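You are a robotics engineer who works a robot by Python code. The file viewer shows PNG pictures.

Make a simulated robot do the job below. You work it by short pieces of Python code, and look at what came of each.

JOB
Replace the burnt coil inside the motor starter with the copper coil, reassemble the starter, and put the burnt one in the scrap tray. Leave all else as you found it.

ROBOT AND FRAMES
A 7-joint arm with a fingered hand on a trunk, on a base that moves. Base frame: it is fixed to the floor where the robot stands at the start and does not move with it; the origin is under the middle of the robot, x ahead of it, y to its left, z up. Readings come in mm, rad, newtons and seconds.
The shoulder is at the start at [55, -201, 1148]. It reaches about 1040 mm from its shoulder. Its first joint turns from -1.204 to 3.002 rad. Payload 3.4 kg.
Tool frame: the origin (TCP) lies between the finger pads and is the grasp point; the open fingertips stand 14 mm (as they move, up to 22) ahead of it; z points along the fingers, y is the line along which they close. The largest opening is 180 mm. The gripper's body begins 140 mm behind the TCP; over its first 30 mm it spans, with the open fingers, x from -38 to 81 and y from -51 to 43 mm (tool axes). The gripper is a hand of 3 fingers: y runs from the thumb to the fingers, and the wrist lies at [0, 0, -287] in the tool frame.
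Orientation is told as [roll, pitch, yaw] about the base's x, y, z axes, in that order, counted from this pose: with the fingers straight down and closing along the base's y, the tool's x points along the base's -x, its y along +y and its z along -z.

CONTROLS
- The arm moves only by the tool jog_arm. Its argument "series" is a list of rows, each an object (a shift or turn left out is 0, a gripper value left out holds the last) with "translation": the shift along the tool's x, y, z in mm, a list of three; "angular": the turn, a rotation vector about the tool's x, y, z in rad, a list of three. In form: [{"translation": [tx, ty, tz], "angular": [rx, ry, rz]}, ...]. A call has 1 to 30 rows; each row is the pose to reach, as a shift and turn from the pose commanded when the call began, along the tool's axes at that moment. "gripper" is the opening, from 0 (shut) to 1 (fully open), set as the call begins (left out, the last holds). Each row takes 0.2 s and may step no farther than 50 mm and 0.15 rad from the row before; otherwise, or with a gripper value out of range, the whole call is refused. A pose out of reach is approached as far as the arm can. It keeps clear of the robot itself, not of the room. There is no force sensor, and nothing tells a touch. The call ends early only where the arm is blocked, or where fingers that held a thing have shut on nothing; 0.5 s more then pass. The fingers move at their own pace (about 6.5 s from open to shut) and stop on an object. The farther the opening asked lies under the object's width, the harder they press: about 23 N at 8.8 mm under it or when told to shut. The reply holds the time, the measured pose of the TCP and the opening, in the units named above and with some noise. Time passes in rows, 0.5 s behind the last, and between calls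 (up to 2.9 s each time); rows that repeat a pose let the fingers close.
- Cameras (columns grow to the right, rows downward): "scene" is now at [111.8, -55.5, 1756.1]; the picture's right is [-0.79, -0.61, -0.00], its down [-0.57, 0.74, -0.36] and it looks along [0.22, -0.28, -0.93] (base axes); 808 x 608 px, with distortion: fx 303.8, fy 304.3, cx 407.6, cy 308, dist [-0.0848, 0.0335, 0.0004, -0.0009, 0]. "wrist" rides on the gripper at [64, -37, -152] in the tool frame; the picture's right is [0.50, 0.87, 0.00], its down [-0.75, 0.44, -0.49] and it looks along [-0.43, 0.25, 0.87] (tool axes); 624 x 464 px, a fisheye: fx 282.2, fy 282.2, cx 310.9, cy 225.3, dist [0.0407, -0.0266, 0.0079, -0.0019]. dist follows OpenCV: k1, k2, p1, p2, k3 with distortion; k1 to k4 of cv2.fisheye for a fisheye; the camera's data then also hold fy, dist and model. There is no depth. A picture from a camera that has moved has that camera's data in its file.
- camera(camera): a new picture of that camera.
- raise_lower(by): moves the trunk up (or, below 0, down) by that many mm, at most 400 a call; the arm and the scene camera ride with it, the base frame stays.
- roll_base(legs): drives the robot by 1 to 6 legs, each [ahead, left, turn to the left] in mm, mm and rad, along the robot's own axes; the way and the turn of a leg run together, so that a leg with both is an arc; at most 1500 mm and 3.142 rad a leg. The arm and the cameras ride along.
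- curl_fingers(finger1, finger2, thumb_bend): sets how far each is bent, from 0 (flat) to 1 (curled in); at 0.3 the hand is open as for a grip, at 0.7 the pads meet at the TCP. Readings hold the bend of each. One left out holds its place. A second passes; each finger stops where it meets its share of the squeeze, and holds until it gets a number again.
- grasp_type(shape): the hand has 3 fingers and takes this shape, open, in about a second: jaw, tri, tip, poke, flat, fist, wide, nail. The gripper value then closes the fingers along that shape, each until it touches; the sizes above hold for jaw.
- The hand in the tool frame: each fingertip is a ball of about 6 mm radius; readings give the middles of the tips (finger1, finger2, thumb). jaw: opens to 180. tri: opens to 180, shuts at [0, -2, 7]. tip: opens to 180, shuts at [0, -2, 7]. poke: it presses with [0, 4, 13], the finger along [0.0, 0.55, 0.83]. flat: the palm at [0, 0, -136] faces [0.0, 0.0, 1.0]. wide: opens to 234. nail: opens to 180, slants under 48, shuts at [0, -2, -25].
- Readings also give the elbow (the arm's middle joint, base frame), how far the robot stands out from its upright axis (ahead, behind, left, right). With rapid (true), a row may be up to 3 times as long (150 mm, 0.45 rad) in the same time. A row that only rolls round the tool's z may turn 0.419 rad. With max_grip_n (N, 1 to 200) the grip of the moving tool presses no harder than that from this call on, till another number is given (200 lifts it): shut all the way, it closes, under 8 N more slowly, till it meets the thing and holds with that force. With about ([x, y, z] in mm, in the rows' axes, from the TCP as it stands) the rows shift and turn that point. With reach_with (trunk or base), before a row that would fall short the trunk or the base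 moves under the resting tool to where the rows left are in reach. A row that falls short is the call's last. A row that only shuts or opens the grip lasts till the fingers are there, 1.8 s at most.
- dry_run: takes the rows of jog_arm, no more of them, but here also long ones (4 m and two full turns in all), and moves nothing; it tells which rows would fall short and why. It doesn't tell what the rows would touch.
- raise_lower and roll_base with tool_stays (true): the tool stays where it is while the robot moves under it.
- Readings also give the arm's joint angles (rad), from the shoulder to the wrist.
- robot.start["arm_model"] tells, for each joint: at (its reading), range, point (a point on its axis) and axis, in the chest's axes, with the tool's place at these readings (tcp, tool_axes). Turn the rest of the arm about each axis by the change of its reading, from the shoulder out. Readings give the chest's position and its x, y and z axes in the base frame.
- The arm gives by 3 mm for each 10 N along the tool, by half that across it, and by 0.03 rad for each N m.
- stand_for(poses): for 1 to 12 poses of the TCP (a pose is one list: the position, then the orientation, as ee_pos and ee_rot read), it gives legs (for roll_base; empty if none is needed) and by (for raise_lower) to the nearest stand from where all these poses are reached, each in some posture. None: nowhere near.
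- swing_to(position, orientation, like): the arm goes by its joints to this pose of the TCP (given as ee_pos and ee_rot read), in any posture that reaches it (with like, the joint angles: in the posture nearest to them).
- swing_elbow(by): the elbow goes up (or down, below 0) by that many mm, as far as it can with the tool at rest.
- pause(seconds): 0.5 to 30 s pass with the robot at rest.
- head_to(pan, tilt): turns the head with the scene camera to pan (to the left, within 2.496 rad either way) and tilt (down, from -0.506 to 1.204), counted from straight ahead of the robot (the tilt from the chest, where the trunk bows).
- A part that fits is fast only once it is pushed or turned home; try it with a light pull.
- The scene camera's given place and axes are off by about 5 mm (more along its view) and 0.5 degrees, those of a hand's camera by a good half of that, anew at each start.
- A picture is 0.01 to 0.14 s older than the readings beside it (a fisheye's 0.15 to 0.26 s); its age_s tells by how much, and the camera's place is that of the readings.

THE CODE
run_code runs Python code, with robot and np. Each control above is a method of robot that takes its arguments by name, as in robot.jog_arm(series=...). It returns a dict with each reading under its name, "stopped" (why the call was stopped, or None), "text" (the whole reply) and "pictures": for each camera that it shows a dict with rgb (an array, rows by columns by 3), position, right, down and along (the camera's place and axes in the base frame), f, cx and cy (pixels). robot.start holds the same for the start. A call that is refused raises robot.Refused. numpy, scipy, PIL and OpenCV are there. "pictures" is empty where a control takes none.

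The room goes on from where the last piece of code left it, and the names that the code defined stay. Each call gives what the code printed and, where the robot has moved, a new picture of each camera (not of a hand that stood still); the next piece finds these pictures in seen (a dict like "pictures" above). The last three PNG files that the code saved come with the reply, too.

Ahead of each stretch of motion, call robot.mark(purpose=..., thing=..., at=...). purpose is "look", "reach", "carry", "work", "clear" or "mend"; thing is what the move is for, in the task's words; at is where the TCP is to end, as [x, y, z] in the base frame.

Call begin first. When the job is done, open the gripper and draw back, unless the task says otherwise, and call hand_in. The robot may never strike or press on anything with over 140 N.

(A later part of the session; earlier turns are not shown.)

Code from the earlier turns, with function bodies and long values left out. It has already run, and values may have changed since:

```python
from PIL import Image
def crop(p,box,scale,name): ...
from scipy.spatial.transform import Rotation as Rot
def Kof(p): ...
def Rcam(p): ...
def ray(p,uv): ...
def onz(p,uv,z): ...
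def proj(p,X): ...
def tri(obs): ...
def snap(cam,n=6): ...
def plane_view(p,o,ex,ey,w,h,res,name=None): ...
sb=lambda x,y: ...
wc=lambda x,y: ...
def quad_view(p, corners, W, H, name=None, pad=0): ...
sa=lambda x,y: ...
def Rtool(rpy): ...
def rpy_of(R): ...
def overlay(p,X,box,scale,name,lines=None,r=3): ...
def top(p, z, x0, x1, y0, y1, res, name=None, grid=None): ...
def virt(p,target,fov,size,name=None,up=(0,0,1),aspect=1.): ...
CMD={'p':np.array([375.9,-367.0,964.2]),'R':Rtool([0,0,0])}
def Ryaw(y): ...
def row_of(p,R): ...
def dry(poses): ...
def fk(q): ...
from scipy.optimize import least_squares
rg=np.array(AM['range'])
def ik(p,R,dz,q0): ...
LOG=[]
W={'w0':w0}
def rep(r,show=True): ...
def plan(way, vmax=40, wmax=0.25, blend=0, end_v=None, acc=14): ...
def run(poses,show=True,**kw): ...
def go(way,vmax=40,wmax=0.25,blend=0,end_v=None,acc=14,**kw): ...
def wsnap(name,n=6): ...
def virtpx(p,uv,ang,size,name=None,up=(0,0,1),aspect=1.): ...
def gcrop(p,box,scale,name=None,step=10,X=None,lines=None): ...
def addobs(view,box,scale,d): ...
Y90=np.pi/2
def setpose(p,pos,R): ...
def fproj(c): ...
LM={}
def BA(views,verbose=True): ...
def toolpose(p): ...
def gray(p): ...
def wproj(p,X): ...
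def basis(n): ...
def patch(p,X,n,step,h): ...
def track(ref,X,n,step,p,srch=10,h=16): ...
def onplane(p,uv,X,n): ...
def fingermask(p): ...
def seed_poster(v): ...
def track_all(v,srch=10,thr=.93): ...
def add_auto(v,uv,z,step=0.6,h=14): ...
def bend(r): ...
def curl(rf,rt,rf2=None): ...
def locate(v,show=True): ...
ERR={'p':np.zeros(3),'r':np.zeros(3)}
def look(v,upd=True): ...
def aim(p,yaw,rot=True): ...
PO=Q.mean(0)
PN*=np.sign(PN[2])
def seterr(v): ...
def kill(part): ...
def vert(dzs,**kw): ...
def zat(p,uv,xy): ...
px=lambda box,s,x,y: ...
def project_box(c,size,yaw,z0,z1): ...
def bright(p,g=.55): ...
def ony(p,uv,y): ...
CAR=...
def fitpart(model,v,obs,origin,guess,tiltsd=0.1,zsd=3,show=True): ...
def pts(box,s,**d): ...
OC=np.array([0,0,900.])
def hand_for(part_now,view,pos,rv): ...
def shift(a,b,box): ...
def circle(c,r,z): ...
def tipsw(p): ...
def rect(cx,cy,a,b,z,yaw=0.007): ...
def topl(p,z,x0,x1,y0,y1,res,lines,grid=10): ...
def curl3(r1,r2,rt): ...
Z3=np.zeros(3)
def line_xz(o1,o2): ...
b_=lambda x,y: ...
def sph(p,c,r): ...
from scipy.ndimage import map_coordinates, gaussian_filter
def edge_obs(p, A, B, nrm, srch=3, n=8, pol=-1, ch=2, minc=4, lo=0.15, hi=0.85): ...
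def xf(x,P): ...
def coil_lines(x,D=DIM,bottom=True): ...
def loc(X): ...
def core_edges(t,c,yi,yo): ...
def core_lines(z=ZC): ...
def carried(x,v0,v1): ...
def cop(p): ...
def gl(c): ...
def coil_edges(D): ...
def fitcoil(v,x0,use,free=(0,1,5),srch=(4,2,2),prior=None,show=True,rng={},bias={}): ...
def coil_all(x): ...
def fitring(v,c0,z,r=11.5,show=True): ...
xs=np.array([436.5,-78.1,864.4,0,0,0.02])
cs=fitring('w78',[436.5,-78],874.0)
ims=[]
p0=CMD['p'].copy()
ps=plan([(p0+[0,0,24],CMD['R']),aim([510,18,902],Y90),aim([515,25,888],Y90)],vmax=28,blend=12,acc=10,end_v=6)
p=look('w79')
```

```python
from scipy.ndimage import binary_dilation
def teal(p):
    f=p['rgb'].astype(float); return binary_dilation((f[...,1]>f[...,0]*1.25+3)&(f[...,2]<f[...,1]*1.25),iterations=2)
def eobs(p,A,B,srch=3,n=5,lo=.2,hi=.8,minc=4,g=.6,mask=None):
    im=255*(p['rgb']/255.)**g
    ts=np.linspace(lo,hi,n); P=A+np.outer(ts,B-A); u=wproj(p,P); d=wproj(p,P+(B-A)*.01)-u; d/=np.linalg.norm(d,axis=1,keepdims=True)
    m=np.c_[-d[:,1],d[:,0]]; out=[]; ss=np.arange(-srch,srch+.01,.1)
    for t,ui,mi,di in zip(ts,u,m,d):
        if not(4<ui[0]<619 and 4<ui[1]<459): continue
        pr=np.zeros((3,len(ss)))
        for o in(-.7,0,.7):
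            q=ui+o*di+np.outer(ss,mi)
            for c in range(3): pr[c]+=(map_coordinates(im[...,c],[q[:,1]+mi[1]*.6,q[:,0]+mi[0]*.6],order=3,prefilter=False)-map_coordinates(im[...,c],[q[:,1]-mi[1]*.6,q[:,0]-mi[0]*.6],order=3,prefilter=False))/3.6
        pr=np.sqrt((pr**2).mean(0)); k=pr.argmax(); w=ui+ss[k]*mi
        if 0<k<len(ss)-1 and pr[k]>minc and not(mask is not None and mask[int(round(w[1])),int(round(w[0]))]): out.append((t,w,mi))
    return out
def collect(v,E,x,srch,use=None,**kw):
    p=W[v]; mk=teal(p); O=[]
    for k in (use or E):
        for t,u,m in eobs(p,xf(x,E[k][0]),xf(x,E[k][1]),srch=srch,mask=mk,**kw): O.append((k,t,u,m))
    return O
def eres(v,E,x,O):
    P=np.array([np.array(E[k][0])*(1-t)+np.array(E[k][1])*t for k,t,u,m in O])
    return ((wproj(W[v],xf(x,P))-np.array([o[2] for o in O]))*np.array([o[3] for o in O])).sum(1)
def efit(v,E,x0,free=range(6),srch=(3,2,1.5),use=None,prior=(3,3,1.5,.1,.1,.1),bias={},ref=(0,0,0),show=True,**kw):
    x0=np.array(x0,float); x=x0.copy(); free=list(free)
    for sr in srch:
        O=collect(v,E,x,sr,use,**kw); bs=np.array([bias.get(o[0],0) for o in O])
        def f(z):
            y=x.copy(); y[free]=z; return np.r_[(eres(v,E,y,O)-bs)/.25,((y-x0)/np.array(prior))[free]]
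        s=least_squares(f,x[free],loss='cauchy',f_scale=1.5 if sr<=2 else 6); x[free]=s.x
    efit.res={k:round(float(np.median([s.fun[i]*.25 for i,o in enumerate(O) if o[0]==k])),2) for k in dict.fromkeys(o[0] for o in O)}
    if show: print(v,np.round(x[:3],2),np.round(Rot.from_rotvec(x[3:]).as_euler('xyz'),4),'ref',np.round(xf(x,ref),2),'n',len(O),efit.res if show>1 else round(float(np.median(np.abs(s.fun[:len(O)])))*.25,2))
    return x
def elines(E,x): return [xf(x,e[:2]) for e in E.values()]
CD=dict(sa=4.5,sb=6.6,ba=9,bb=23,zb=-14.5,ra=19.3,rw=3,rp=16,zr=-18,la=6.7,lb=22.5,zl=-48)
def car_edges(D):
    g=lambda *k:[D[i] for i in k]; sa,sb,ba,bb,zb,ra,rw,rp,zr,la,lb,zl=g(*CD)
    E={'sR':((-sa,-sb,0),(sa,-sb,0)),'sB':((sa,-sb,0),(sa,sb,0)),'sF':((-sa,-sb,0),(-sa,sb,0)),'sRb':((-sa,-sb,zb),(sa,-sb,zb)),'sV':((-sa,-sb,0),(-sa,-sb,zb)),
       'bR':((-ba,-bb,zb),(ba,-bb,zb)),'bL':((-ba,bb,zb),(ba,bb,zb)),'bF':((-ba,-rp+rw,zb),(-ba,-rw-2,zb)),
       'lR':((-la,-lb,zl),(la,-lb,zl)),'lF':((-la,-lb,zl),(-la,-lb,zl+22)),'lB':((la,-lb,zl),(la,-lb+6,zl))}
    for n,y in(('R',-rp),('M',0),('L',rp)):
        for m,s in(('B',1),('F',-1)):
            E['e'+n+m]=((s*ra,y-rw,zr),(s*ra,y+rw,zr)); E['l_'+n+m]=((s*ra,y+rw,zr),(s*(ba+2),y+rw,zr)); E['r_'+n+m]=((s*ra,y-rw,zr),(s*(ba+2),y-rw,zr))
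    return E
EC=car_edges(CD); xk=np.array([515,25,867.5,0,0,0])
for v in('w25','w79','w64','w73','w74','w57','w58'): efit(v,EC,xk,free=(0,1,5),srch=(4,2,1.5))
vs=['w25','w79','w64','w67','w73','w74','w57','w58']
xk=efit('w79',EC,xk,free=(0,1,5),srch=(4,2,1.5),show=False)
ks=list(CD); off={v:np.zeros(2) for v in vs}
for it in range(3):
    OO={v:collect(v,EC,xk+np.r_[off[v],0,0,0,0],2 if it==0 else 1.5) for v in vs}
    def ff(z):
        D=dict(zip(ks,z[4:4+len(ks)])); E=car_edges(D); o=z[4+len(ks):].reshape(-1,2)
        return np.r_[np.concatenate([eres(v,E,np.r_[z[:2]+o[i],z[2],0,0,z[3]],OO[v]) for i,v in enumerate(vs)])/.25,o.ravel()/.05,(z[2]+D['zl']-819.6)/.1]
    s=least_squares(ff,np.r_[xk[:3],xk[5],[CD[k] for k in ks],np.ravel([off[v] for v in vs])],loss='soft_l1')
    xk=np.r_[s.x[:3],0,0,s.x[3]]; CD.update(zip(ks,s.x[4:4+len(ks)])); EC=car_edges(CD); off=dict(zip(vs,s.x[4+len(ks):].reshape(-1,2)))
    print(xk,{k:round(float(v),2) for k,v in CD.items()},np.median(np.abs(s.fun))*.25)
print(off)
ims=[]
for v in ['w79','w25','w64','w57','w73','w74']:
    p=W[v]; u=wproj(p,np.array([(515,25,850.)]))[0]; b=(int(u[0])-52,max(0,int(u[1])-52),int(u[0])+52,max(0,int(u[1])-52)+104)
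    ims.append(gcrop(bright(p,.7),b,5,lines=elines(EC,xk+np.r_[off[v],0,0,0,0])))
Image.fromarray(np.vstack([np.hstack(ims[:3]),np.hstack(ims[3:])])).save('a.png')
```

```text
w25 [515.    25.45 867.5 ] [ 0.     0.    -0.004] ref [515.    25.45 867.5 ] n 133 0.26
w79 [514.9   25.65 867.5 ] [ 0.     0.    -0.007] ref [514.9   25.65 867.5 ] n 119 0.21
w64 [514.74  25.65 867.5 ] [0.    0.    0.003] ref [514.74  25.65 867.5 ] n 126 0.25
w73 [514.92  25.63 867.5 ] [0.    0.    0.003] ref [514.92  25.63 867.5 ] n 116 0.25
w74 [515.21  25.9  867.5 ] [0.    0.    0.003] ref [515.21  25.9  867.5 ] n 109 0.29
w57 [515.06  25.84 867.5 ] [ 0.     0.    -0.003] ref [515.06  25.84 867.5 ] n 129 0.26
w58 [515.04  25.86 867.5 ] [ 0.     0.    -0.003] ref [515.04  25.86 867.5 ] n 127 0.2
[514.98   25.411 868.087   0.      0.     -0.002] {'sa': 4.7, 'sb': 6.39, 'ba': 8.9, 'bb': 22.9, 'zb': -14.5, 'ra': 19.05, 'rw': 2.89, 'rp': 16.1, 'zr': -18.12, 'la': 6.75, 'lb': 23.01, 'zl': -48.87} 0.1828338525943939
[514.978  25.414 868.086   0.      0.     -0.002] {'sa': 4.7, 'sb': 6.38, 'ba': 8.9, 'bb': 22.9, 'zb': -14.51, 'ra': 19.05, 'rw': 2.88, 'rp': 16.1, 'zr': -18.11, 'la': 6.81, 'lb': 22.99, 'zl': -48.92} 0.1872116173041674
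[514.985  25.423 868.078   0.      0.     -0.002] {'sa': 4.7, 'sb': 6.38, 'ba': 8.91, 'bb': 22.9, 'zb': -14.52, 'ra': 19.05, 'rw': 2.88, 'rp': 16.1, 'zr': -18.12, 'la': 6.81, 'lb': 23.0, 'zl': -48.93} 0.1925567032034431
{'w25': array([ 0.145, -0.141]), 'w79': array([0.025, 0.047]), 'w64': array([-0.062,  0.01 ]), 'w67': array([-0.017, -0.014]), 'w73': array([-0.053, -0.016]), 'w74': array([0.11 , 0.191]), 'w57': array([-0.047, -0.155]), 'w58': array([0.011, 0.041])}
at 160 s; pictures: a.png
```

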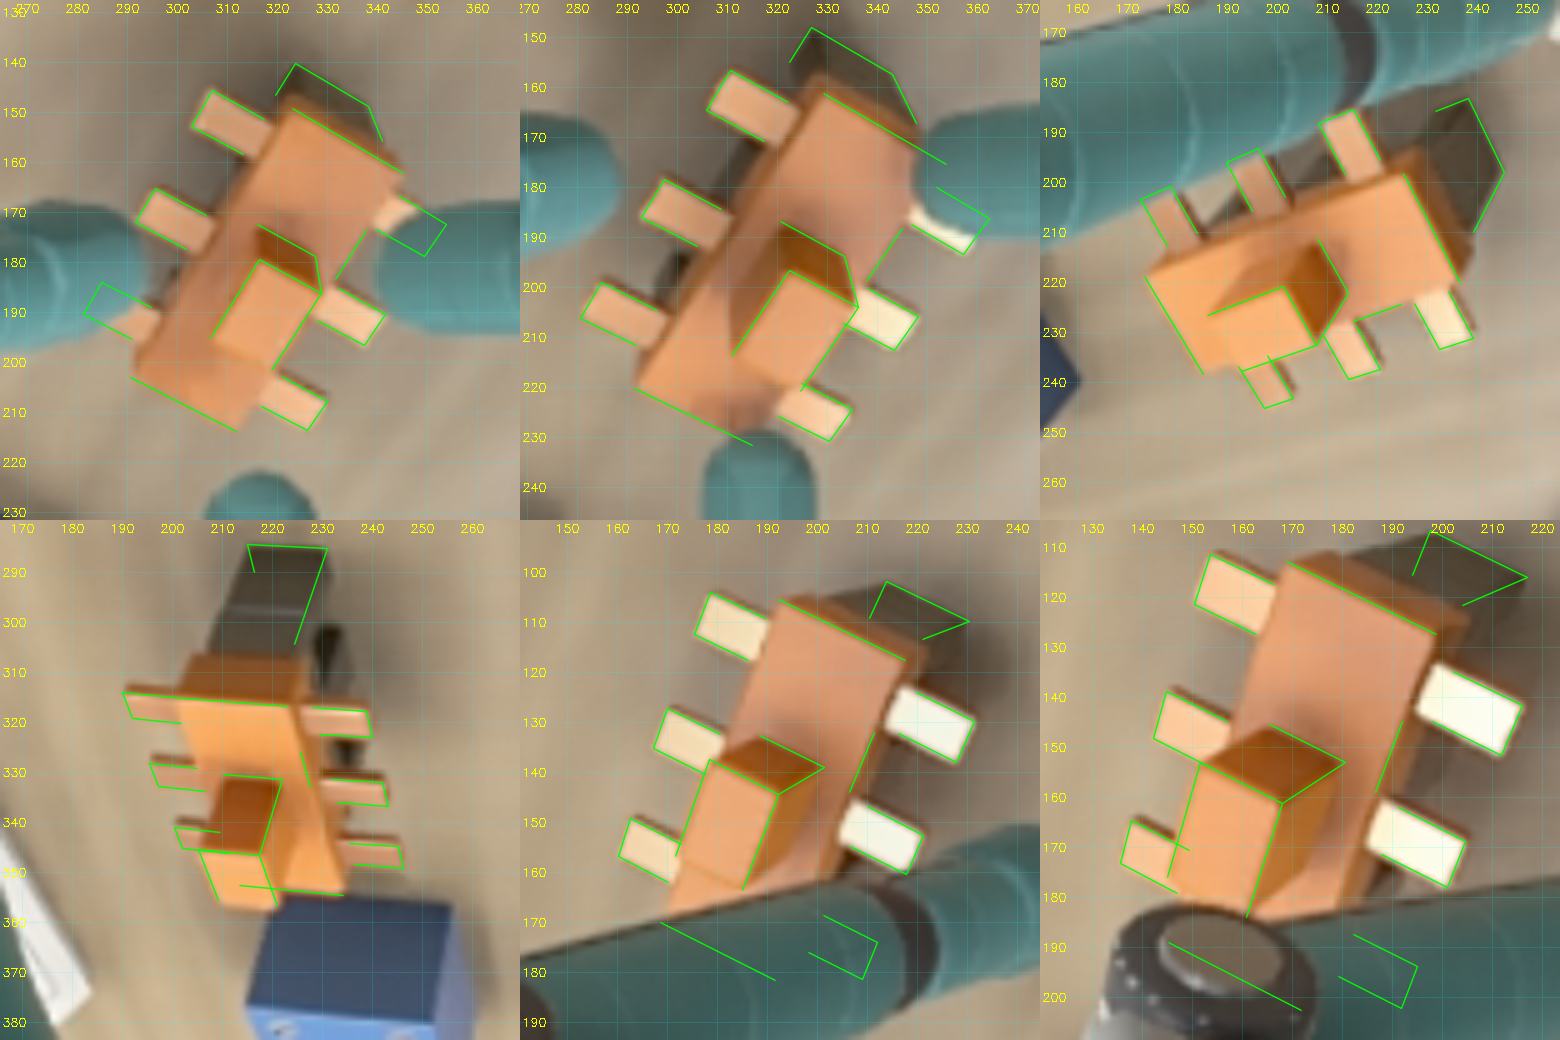

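```python
ERR['p']=np.array([-0.2,0.3,0.5]); ERR['r']=np.array([-0.002,-0.002,0.001])
ps=plan([aim([515.0,25.4,869.3],Y90)],vmax=9,acc=8,end_v=3)
r=run(ps+[ps[-1]])
p=look('w80',upd=False)
x80=efit('w80',EC,xk,free=(0,1,5),show=2); CB=dict(efit.res)
t,Rt=toolpose(p); print('stem in tool',Rt.T@(x80[:3]-t))
xseat=efit('w17',EC,[436.25,-77.9,907,0,0,.007],free=(0,1,2,5),use=[k for k in EC if k not in('lR','lF','lB')])
xseat=efit('w18',EC,[436.25,-77.9,907,0,0,.007],free=(0,1,2,5),use=[k for k in EC if k not in('lR','lF','lB')],bias=CB)
```

```text
t 161.6 stopped: None | cmd [515.2  25.1 868.8] [ 0.002 -0.002  1.57 ] | ee [515.4, 26.2, 871.8] [0.001, 0.002, 1.568]
   open 23.8 bend [0.63, 0.63, 0.63] tips [[18.9, 11.6, 8.1], [-18.7, 11.7, 6.9], [-0.4, -22.9, 7.7]] q [1.33, 0.356, -1.478, 1.477, -1.82, 1.55, 1.115] trunk [-377.0, 166.0]
w80 vision tcp [515.092  25.978 870.76 ] [0.001 0.001 1.57 ] -cmd [-0.108  0.878  1.96 ] [-0.003 -0.001  0.   ] -read [-0.079  0.114 -0.644] n 6 px [0.4 0.3 0.1 0.3 0.5 0.1]
w80 [514.88  25.47 868.08] [ 0.  0. -0.] ref [514.88  25.47 868.08] n 119 {'sR': -0.2, 'sB': 0.51, 'sF': 0.11, 'sRb': -0.1, 'sV': 0.09, 'bR': 0.5, 'bL': -0.1, 'bF': -0.44, 'lR': -0.4, 'lF': -0.4, 'lB': -0.09, 'eRB': -0.19, 'l_RB': 0.1, 'r_RB': 0.2, 'l_MB': 0.3, 'r_MB': -0.1, 'eMF': 0.21, 'l_MF': -0.2, 'r_MF': 0.3, 'eLB': -0.14, 'l_LB': -0.0, 'r_LB': -0.1, 'eLF': 0.01, 'l_LF': 0.1, 'r_LF': 0.4}
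stem in tool [0.503 0.211 2.683]
w17 [436.47 -77.9  907.71] [0.    0.    0.005] ref [436.47 -77.9  907.71] n 125 0.21
w18 [436.36 -77.99 907.09] [0.    0.    0.016] ref [436.36 -77.99 907.09] n 90 0.18
at 162 s; pictures: scene, wrist
```

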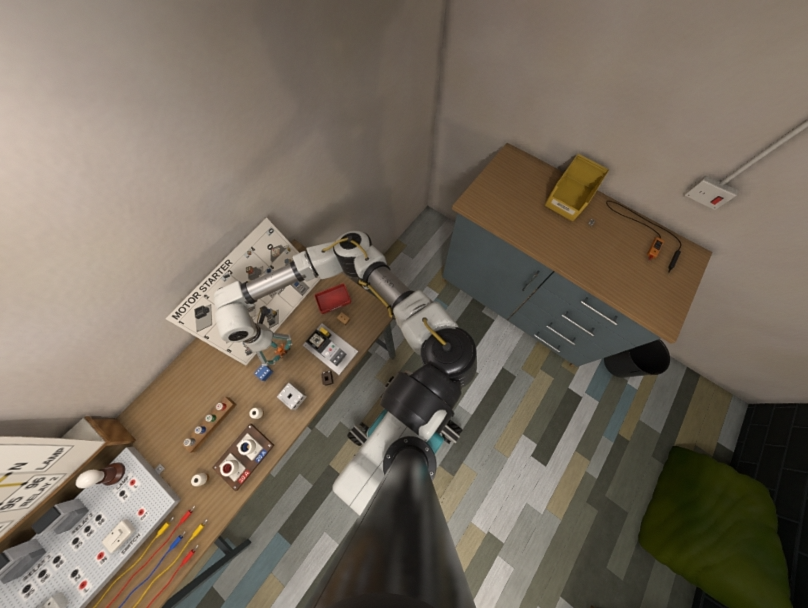

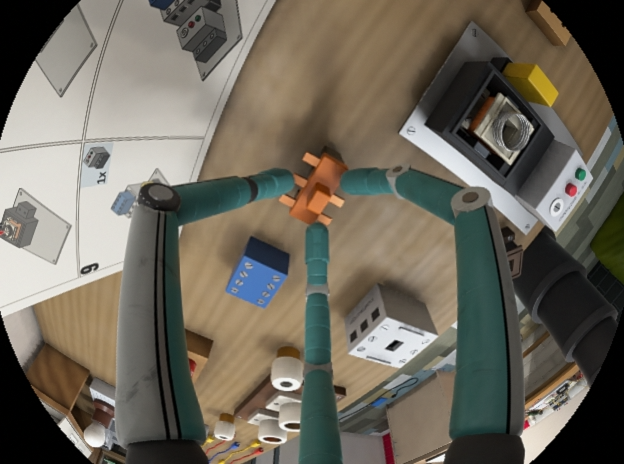

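```python
r=curl(5,5)
p=look('w81',upd=False)
x81=efit('w81',EC,x80,bias=CB,ref=(0,0,-48.7),show=2)
t,Rt=toolpose(p); print('stem in tool',Rt.T@(x81[:3]-t))
gcrop(bright(p,.7),(260,130,380,245),10,'a.png',lines=elines(EC,x81));
```

```text
t 162.8 stopped: None | cmd [515.2  25.1 868.8] [ 0.002 -0.002  1.57 ] | ee [514.5, 25.5, 872.2] [0.003, 0.002, 1.568]
   open 3.0 bend [0.67, 0.67, 0.7] tips [[11.5, 7.3, 10.8], [-11.2, 6.9, 9.9], [0.3, -7.4, 7.4]] q [1.332, 0.354, -1.478, 1.475, -1.817, 1.552, 1.115] trunk [-377.0, 166.0]
w81 vision tcp [515.2    26.373 870.658] [0.001 0.001 1.57 ] -cmd [-0.     1.273  1.858] [-0.003 -0.001  0.001] -read [ 0.995  0.506 -1.297] n 7 px [0.4 0.2 0.2 0.1 0.2 0.8 0.2]
w81 [515.34  26.8  867.98] [-0.002 -0.014 -0.012] ref [516.02  26.7  819.28] n 71 {'sR': -0.09, 'sB': 0.16, 'sF': -0.09, 'sRb': -0.29, 'bR': -1.0, 'bL': -0.04, 'lR': -0.01, 'lF': 0.11, 'lB': -0.01, 'eRB': 0.1, 'l_RB': -0.0, 'r_RB': -0.1, 'eMB': -0.19, 'r_MB': -0.31, 'eMF': -0.09, 'l_MF': 0.21}
stem in tool [-0.432 -0.138  2.679]
at 163 s; pictures: scene, wrist, a.png
```

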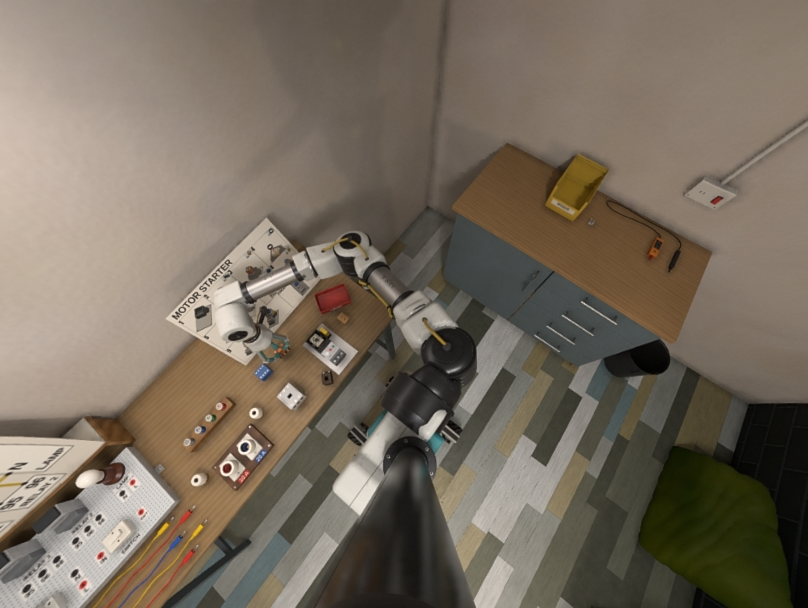

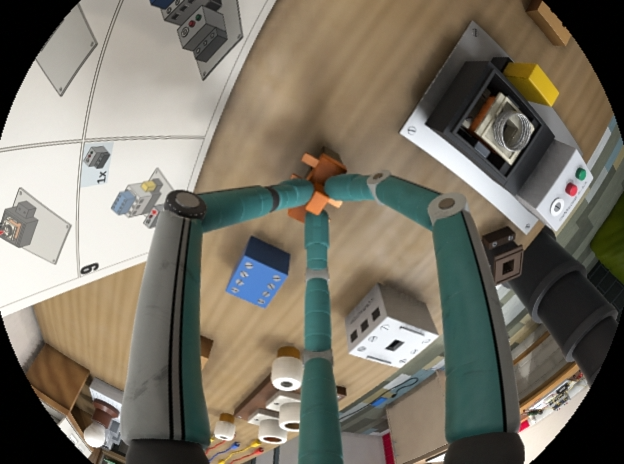

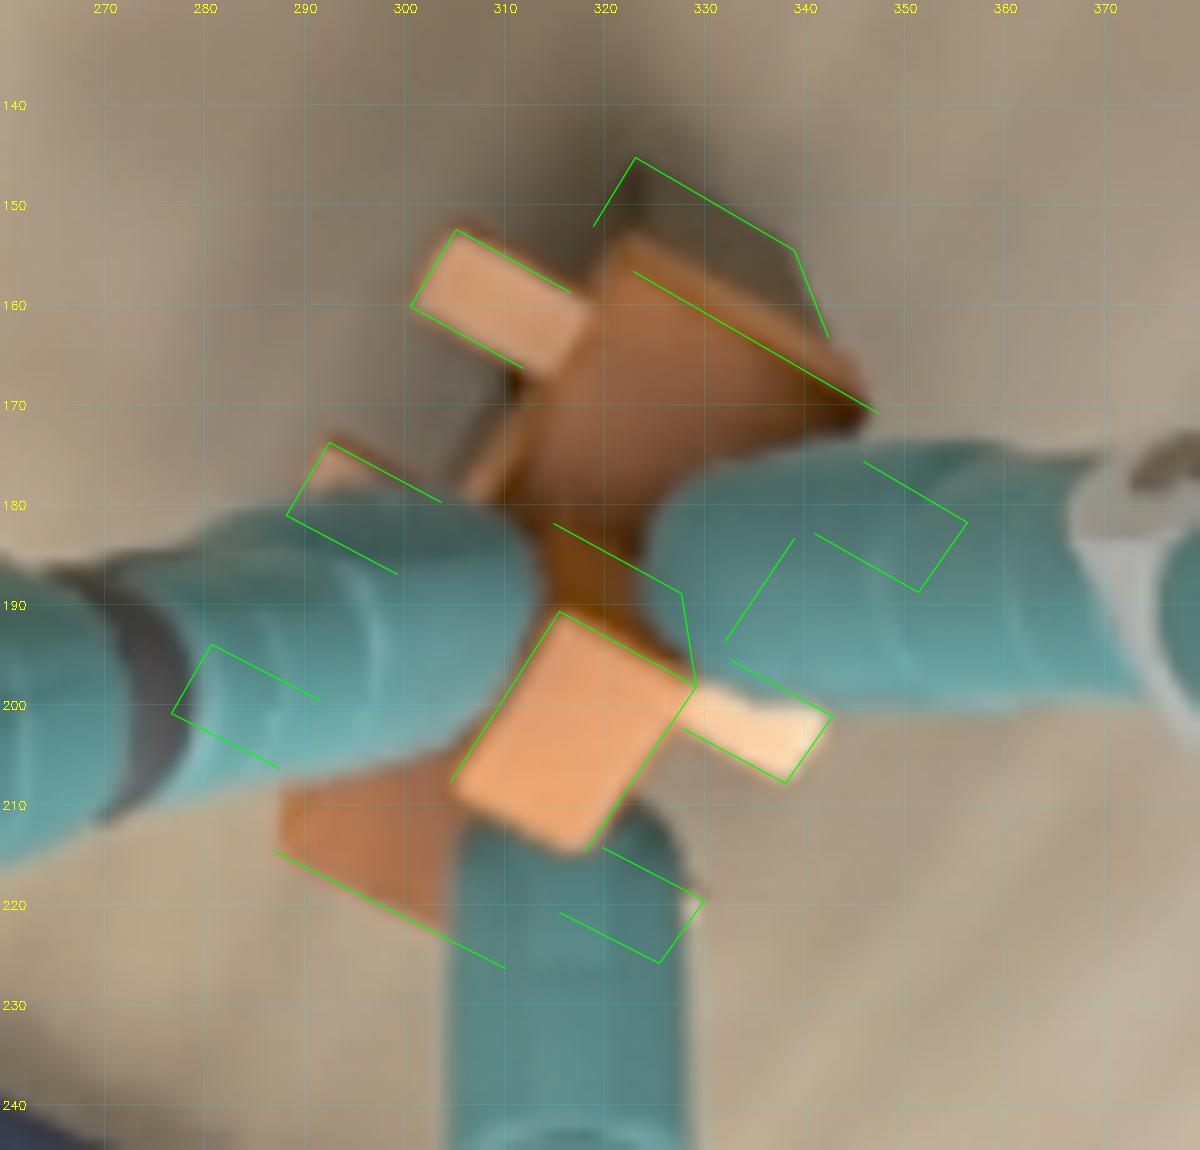

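```python
robot.mark(purpose='carry',thing='contact carrier',at=[436.5,-78,909.5])
p0=CMD['p'].copy()
ps=plan([(p0+[0,0,40],CMD['R']),(np.array([495,0,936.]),CMD['R'])],vmax=20,blend=15,acc=6,end_v=8)
r=run(ps+[ps[-1]])
p=look('w82',upd=False)
x82=efit('w82',EC,carried(x81,'w81','w82'),bias=CB,ref=(0,0,-48.7),show=2,srch=(4,3,2,1.5))
t,Rt=toolpose(p); print('stem in tool',Rt.T@(x82[:3]-t))
gcrop(bright(p,.7),(260,130,380,245),10,'a.png',lines=elines(EC,x82));
```

```text
t 164.7 stopped: None | cmd [495.   0. 936.] [ 0.002 -0.002  1.57 ] | ee [495.1, -1.0, 937.1] [0.001, 0.0, 1.568]
   open 0.0 bend [0.67, 0.67, 0.72] tips [[10.6, 5.7, 9.5], [-11.0, 7.9, 10.3], [-0.2, -1.5, 5.1]] q [1.403, 0.44, -1.428, 1.623, -1.742, 1.644, 1.169] trunk [-377.0, 166.0]
w82 vision tcp [495.019   2.118 935.456] [-0.001 -0.     1.57 ] -cmd [ 0.019  2.118 -0.544] [-0.002 -0.003 -0.   ] -read [-0.181  2.651 -1.881] n 16 px [0.2 0.1 0.1 0.1 0.1 0.1 0.4 0.  0.1 0.1 0.1 0.2 0.4 0.  0.1 0.5]
w82 [495.    -3.84 937.79] [ 0.18  -0.081 -0.065] ref [499.44   4.62 890.03] n 36 {'sF': -0.0, 'bR': -0.19, 'bL': 0.52, 'lR': -0.25, 'lF': -0.18, 'lB': 0.02, 'eRB': -0.14, 'l_RB': 0.18, 'eMB': 0.49, 'l_MB': 0.07, 'eMF': -0.17, 'r_LB': -0.92}
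stem in tool [ 5.957  0.008 -2.33 ]
at 165 s; pictures: scene, wrist, a.png
```

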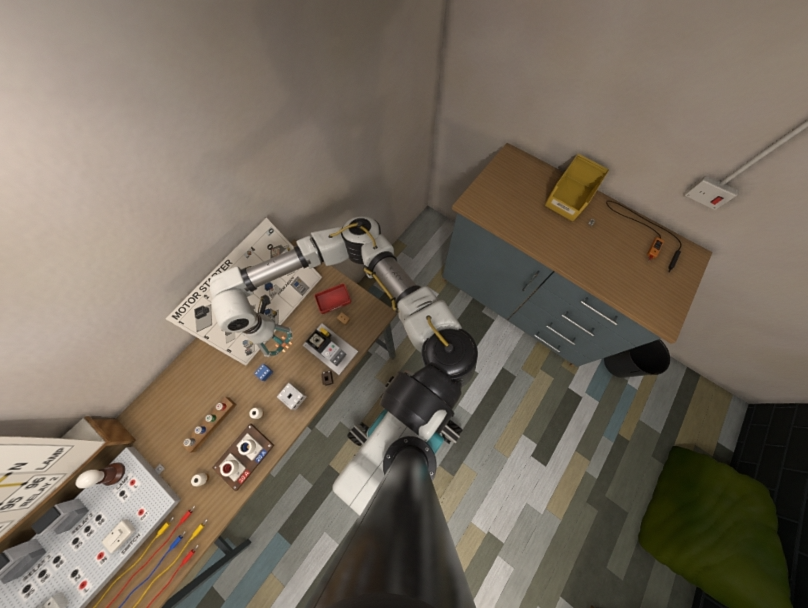

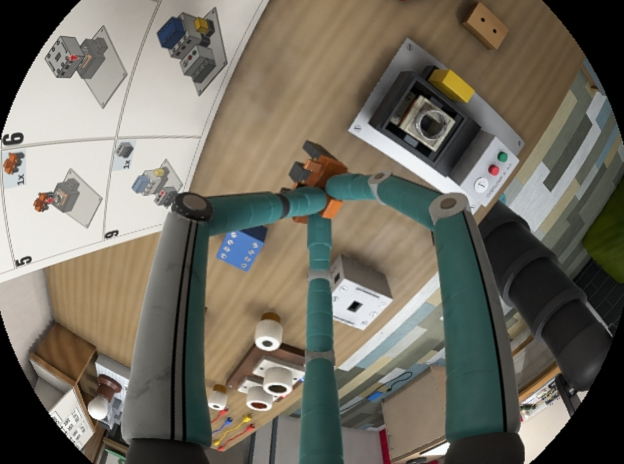

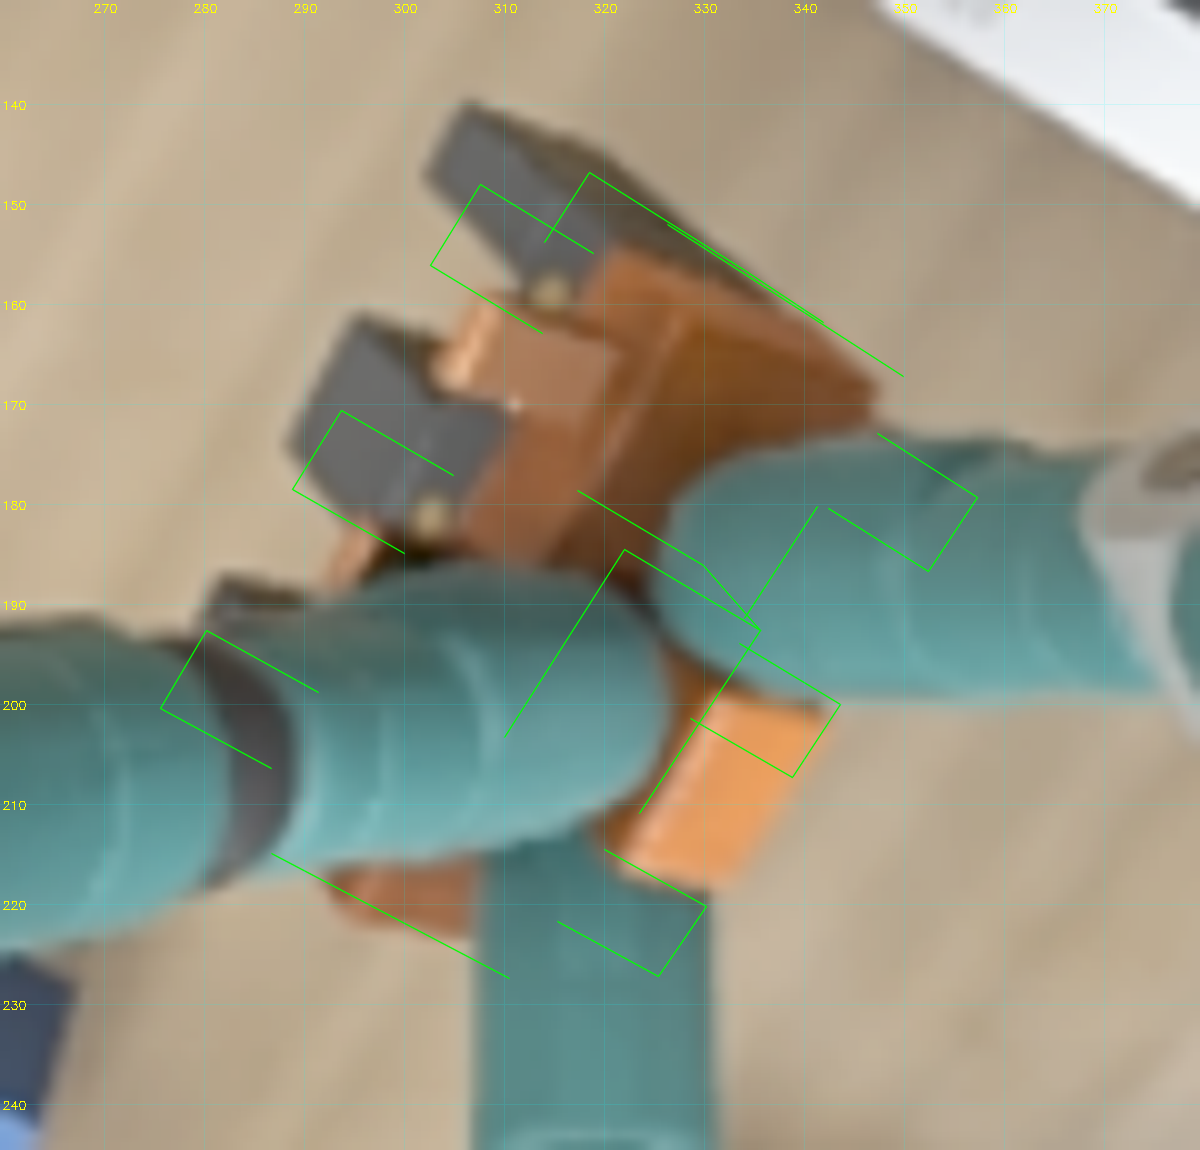

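```python
bx=(260,130,380,245)
M_={'stBR':(4.7,-6.4,0),'stFL':(-4.7,6.4,0),'stBL':(4.7,6.4,0),'carBR':(8.9,-22.9,-14.5),'carFR':(-8.9,-22.9,-14.5),'b1':(19.05,-19,-18.1),'b2':(19.05,-13.2,-18.1),'lBR':(6.8,-22.8,-48.7),'lBi':(6.8,-16.6,-48.7),'lFR':(-6.8,-22.8,-48.7),'cBR':(6.8,-5.7,-48.7),'cBL':(6.8,5.7,-48.7),'lL':(6.8,16.6,-48.7)}
ob=pts(bx,10,stBR=(718,697),stFL=(722,888),stBL=(620,870),carBR=(680,312),carFR=(880,390),b1=(497,305),b2=(458,388),lBR=(468,100),lBi=(422,175),lFR=(598,150),cBR=(358,312),cBL=(285,445),lL=(220,577))
x82=fitpart(M_,'w82',ob,Z3,np.array([487,2,930,0,-.45,0]),tiltsd=2,zsd=5)
print(np.degrees(x82[3:]),xf(x82,(0,0,-48.7)))
Rk=Rot.from_rotvec(x82[3:]).as_matrix()
print('tips in carrier frame',(tipsw(p)-x82[:3])@Rk)
print('before',(tipsw(W['w81'])-x81[:3]))
def box_l(x,a,y0,y1,z0,z1):
    L=[xf(x,[(a,y0,z),(-a,y0,z),(-a,y1,z),(a,y1,z),(a,y0,z)]) for z in(z0,z1)]
    return L+[xf(x,[(s*a,y,z0),(s*a,y,z1)]) for s in(1,-1) for y in(y0,y1)]
def car_lines(x): return box_l(x,4.7,-6.4,6.4,0,-14.5)+box_l(x,8.9,-22.9,22.9,-14.5,-26)[:1]+box_l(x,6.8,-22.8,-16.6,-48.7,-30)+box_l(x,6.8,-5.7,5.7,-48.7,-30)[:1]+sum([box_l(x,19.05,y-2.9,y+2.9,-18.1,-20)[:1] for y in(-16.1,0,16.1)],[])
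gcrop(bright(p,.7),bx,10,'a.png',lines=car_lines(x82));
print(LOG[-1][2]['text'])
```

```text
w82 pos [484.824   1.886 931.262] rot [ 0.009 -0.525  0.039] sd [0.213 0.278 0.839 0.004 0.005 0.005] res [0.4 0.7 0.6 0.9 0.9 0.3 0.9 0.5 0.2 1.5 0.5 0.3 0.5]
[  0.52  -30.091   2.21 ] [509.227   2.789 889.126]
tips in carrier frame [[  0.491 -11.971  -5.462]
 [ -0.936  12.67   -5.522]
 [ 11.584  -0.096  -6.777]]
before [[ -8.31  -13.42   -7.252]
 [ -7.896  12.251  -6.377]
 [  8.972  -0.74   -3.881]]
time: 164.7
ee_pos: [495.1, -1.0, 937.1]
ee_rot: [0.001, 0.0, 1.568]
opening: 0.0
shape: fingers
bend: [0.67, 0.67, 0.72]
fingertips: [[10.6, 5.7, 9.5], [-11.0, 7.9, 10.3], [-0.2, -1.5, 5.1]]
joint angles: [1.403, 0.44, -1.428, 1.623, -1.742, 1.644, 1.169]
elbow: [384.2, -334.3, 1208.2]
joints allow a turn about the tool's z of: [1.92, -4.014]
trunk travel left (down, up): [-377.0, 166.0]
robot x, y, heading: [-0.6, 0.7, -0.003]
stands out: [604.0, 255.0, 238.0, 412.0]
chest position: [11.0, -3.5, 1270.8]
chest axes: [[0.9996, 0.0001, -0.0265], [-0.0001, 1.0, 0.0029], [0.0265, -0.0029, 0.9996]]
head pan, tilt: [-0.915, 1.201]
at 165 s; pictures: a.png
```

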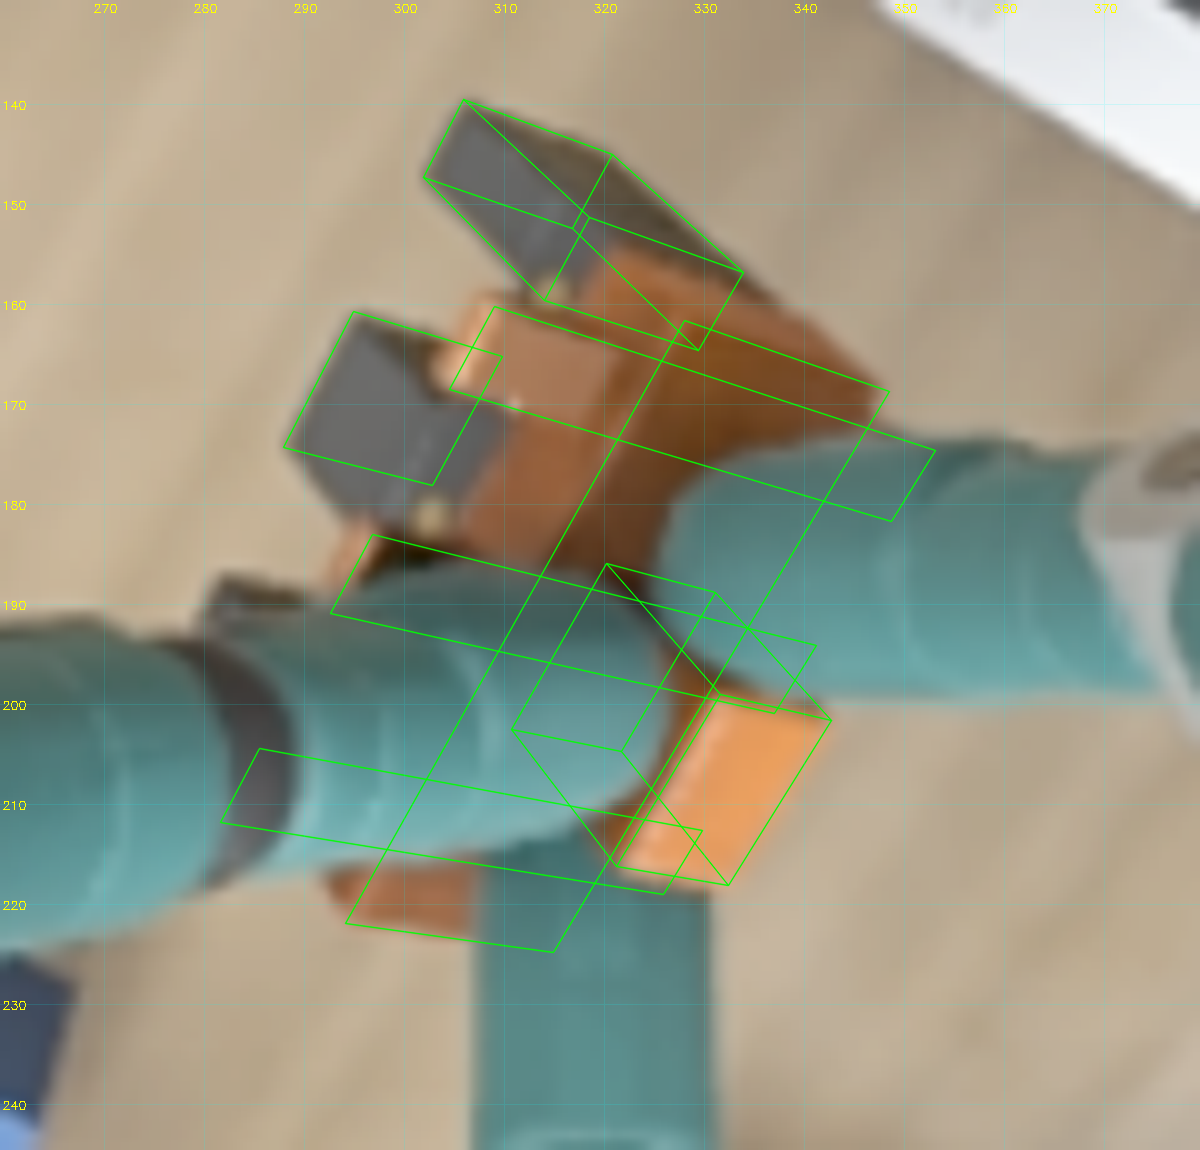

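```python
print(PO,PN)
am=robot.start['arm_model']; print(am.keys() if isinstance(am,dict) else type(am)); print(rg)
tp,Rh=hand_for(x82,'w82',[436.5,-78.1,930],[0,0,0.015]); print(tp,rpy_of(Rh))
tp2,_=hand_for(x82,'w82',[436.5,-78.1,907],[0,0,0.015])
r=robot.dry_run(series=[row_of(tp,Rh),row_of(tp2,Rh)]); print(r['text'])
n_=np.array(PN,float); n_=n_*np.sign(-n_[0])
for nm,q in dict(wrist=(0,0,-287),cam=(64,-37,-152),body=(0,-51,-150),knuck=(0,-75,-70)).items():
    w=tp2+Rh@np.array(q,float); print(nm,np.round(w),round(float((w-np.ravel(PO)[:3])@n_)))
print({k:np.round(v) for k,v in LM.items() if v[0]>590})
```

```text
[645.312  31.992 895.898] [-0.856 -0.016  0.517]
dict_keys(['at', 'range', 'point', 'axis', 'slides', 'tcp', 'tool_axes'])
[[-1.152  2.967]
 [-0.401  2.566]
 [-2.566  2.566]
 [ 0.035  2.513]
 [-2.862  2.862]
 [-2.007  2.007]
 [-3.002  3.002]]
[447.426 -78.108 928.516] [0.524 0.019 1.55 ]
every row is in reach
fingertips at the last pose, as now bent (base frame): [[437.0, -89.0, 902.0], [436.0, -67.0, 902.0], [446.0, -78.0, 902.0]]
wrist [ 591.  -76. 1154.] 182
cam [ 554. -142. 1020.] 145
body [ 567.  -79. 1010.] 128
knuck [547. -80. 929.] 103
{'_2': array([673.,  86., 958.]), '_3': array([667.,  -7., 942.]), '_4': array([634., -34., 882.]), '_6': array([614.,  -9., 851.]), '_7': array([625., -69., 865.]), '_8': array([661.,  65., 936.]), '_10': array([650., -88., 908.]), '_11': array([646.,  36., 908.]), '_14': array([649., -11., 911.]), '_17': array([628.,  86., 880.]), '_18': array([615.,  68., 857.]), '_22': array([638., 124., 900.]), '_23': array([ 613., -179.,  839.]), '_12': array([645.,  90., 911.]), '_16': array([ 693., -240.,  969.]), '_21': array([606.,  99., 844.]), '_51': array([ 617., -211.,  832.])}
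at 165 s; pictures: scene, wrist
```

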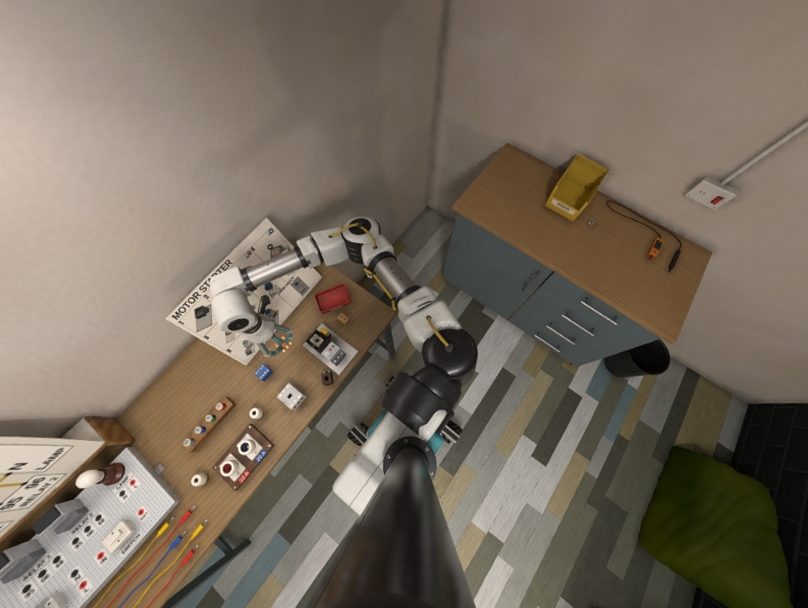

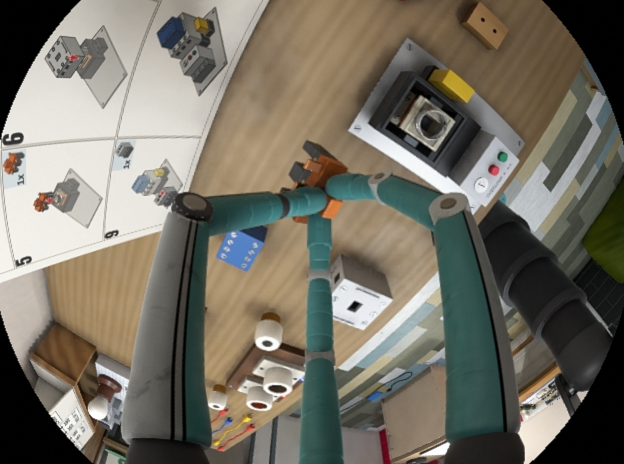

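```python
def car_edges2(D):
    sa,sb,ba,bb,zb,ra,rw,rp,zr,la,lb,zl=[D[k] for k in CD]; lb=22.6; zl=-48.5; li=16.6; lc=5.55
    E={'sR':((-sa,-sb,0),(sa,-sb,0)),'sL':((-sa,sb,0),(sa,sb,0)),'sB':((sa,-sb,0),(sa,sb,0)),'sF':((-sa,-sb,0),(-sa,sb,0)),
       'bR':((-ba,-bb,zb),(ba,-bb,zb)),'bL':((0,bb,zb),(ba,bb,zb)),'bB':((ba,-bb,zb),(ba,-8,zb)),'bV':((-ba,-bb,zb),(-ba,-bb,zb-9)),
       'lR':((-la,-lb,zl),(la,-lb,zl)),'lF':((-la,-lb,zl),(-la,-lb,zl+22)),'lB':((la,-lb,zl),(la,-li,zl)),'lI':((la,-li,zl),(la,-li,zl+15)),'lO':((la,-lb,zl),(la,-lb,zl+22)),
       'cB':((la,-lc,zl),(la,lc,zl)),'cL':((la,lc,zl),(la,lc,zl+10)),'cO':((la,-lc,zl),(la,-lc,zl+10)),'cR':((la,-lc,zl),(0,-lc,zl)),'LR':((la,li,zl),(0,li,zl)),
       'l_RB':((ra,-rp+rw,zr),(ba+3,-rp+rw,zr))}
    return E
EC2=car_edges2(CD)
x82e=efit('w82',EC2,x82,srch=(2,1.5,1.5),ref=(0,0,-48.5),show=2,prior=(3,3,3,.1,.1,.1))
gcrop(bright(W['w82'],.7),bx,10,'b.png',lines=elines(EC2,x82e));
tp,Rh=hand_for(x82e,'w82',[436.5,-78.1,932],[0,0,0.015]); print(tp,rpy_of(Rh))
robot.mark(purpose='carry',thing='contact carrier',at=[float(tp[0]),float(tp[1]),float(tp[2]-25)])
ERR['p']=np.array([-0.5,0.6,0.5]); ERR['r']=np.array([-0.001,-0.002,0.001])
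ps=plan([aim(tp,Rh)],vmax=12,wmax=0.055,acc=4,end_v=3); print(len(ps))
r=run(ps+[ps[-1]])
p=look('w83')
xc=carried(x82e,'w82','w83'); print(xc,xf(xc,(0,0,-48.5)))
x83=efit('w83',EC2,xc,srch=(2,1.5,1.5),ref=(0,0,-48.5),show=2,prior=(3,3,3,.1,.1,.1))
gcrop(bright(p,.6),(250,110,380,245),9,'a.png',lines=elines(EC2,xc));
```

```text
w82 [484.75   1.98 931.1 ] [-0.006 -0.531  0.041] ref [509.31   2.69 889.28] n 81 {'sR': 0.15, 'sB': -0.28, 'sF': 0.12, 'bR': -0.61, 'bL': -0.19, 'bB': 0.93, 'bV': 0.32, 'lR': -0.2, 'lF': 0.0, 'lB': -0.08, 'lI': -0.2, 'lO': 0.04, 'cB': 0.11, 'cL': -0.09, 'cO': 0.0, 'cR': 0.0, 'LR': -0.18, 'l_RB': -0.04}
[447.561 -78.213 930.561] [0.53  0.015 1.549]
13
t 167.6 stopped: None | cmd [448.061 -78.813 930.061] [0.532 0.014 1.548] | ee [448.6, -80.8, 929.1] [0.53, 0.013, 1.551]
   open 0.0 bend [0.67, 0.67, 0.73] tips [[10.6, 5.7, 9.5], [-10.0, 8.0, 10.2], [0.2, 1.1, 4.9]] q [1.407, 0.503, -1.569, 1.33, -1.321, 1.803, 0.881] trunk [-377.0, 166.0]
w83 vision tcp [448.304 -77.315 930.934] [0.527 0.013 1.551] -cmd [0.243 1.498 0.873] [ 0.002 -0.005  0.003] -read [-0.221  2.192  1.165] n 11 px [0.  0.1 0.1 0.2 0.3 0.3 0.1 0.2 0.3 0.7 0.3]
[437.239 -77.224 932.339   0.002  -0.003   0.017] [437.389 -77.102 883.839]
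w83 [436.33 -77.66 933.04] [ 0.009 -0.149  0.017] ref [443.53 -77.11 885.08] n 82 {'sR': -0.04, 'sL': 0.59, 'sB': -0.16, 'sF': 0.16, 'bR': -0.82, 'bL': -0.15, 'bB': 0.38, 'bV': 0.1, 'lR': -0.48, 'lF': -0.06, 'lB': 0.02, 'lI': -0.27, 'lO': 0.8, 'cB': 0.82, 'cL': -0.77, 'cO': 0.25, 'cR': 0.33, 'LR': -0.49, 'l_RB': -0.1}
at 168 s; pictures: scene, wrist, b.png, a.png
```

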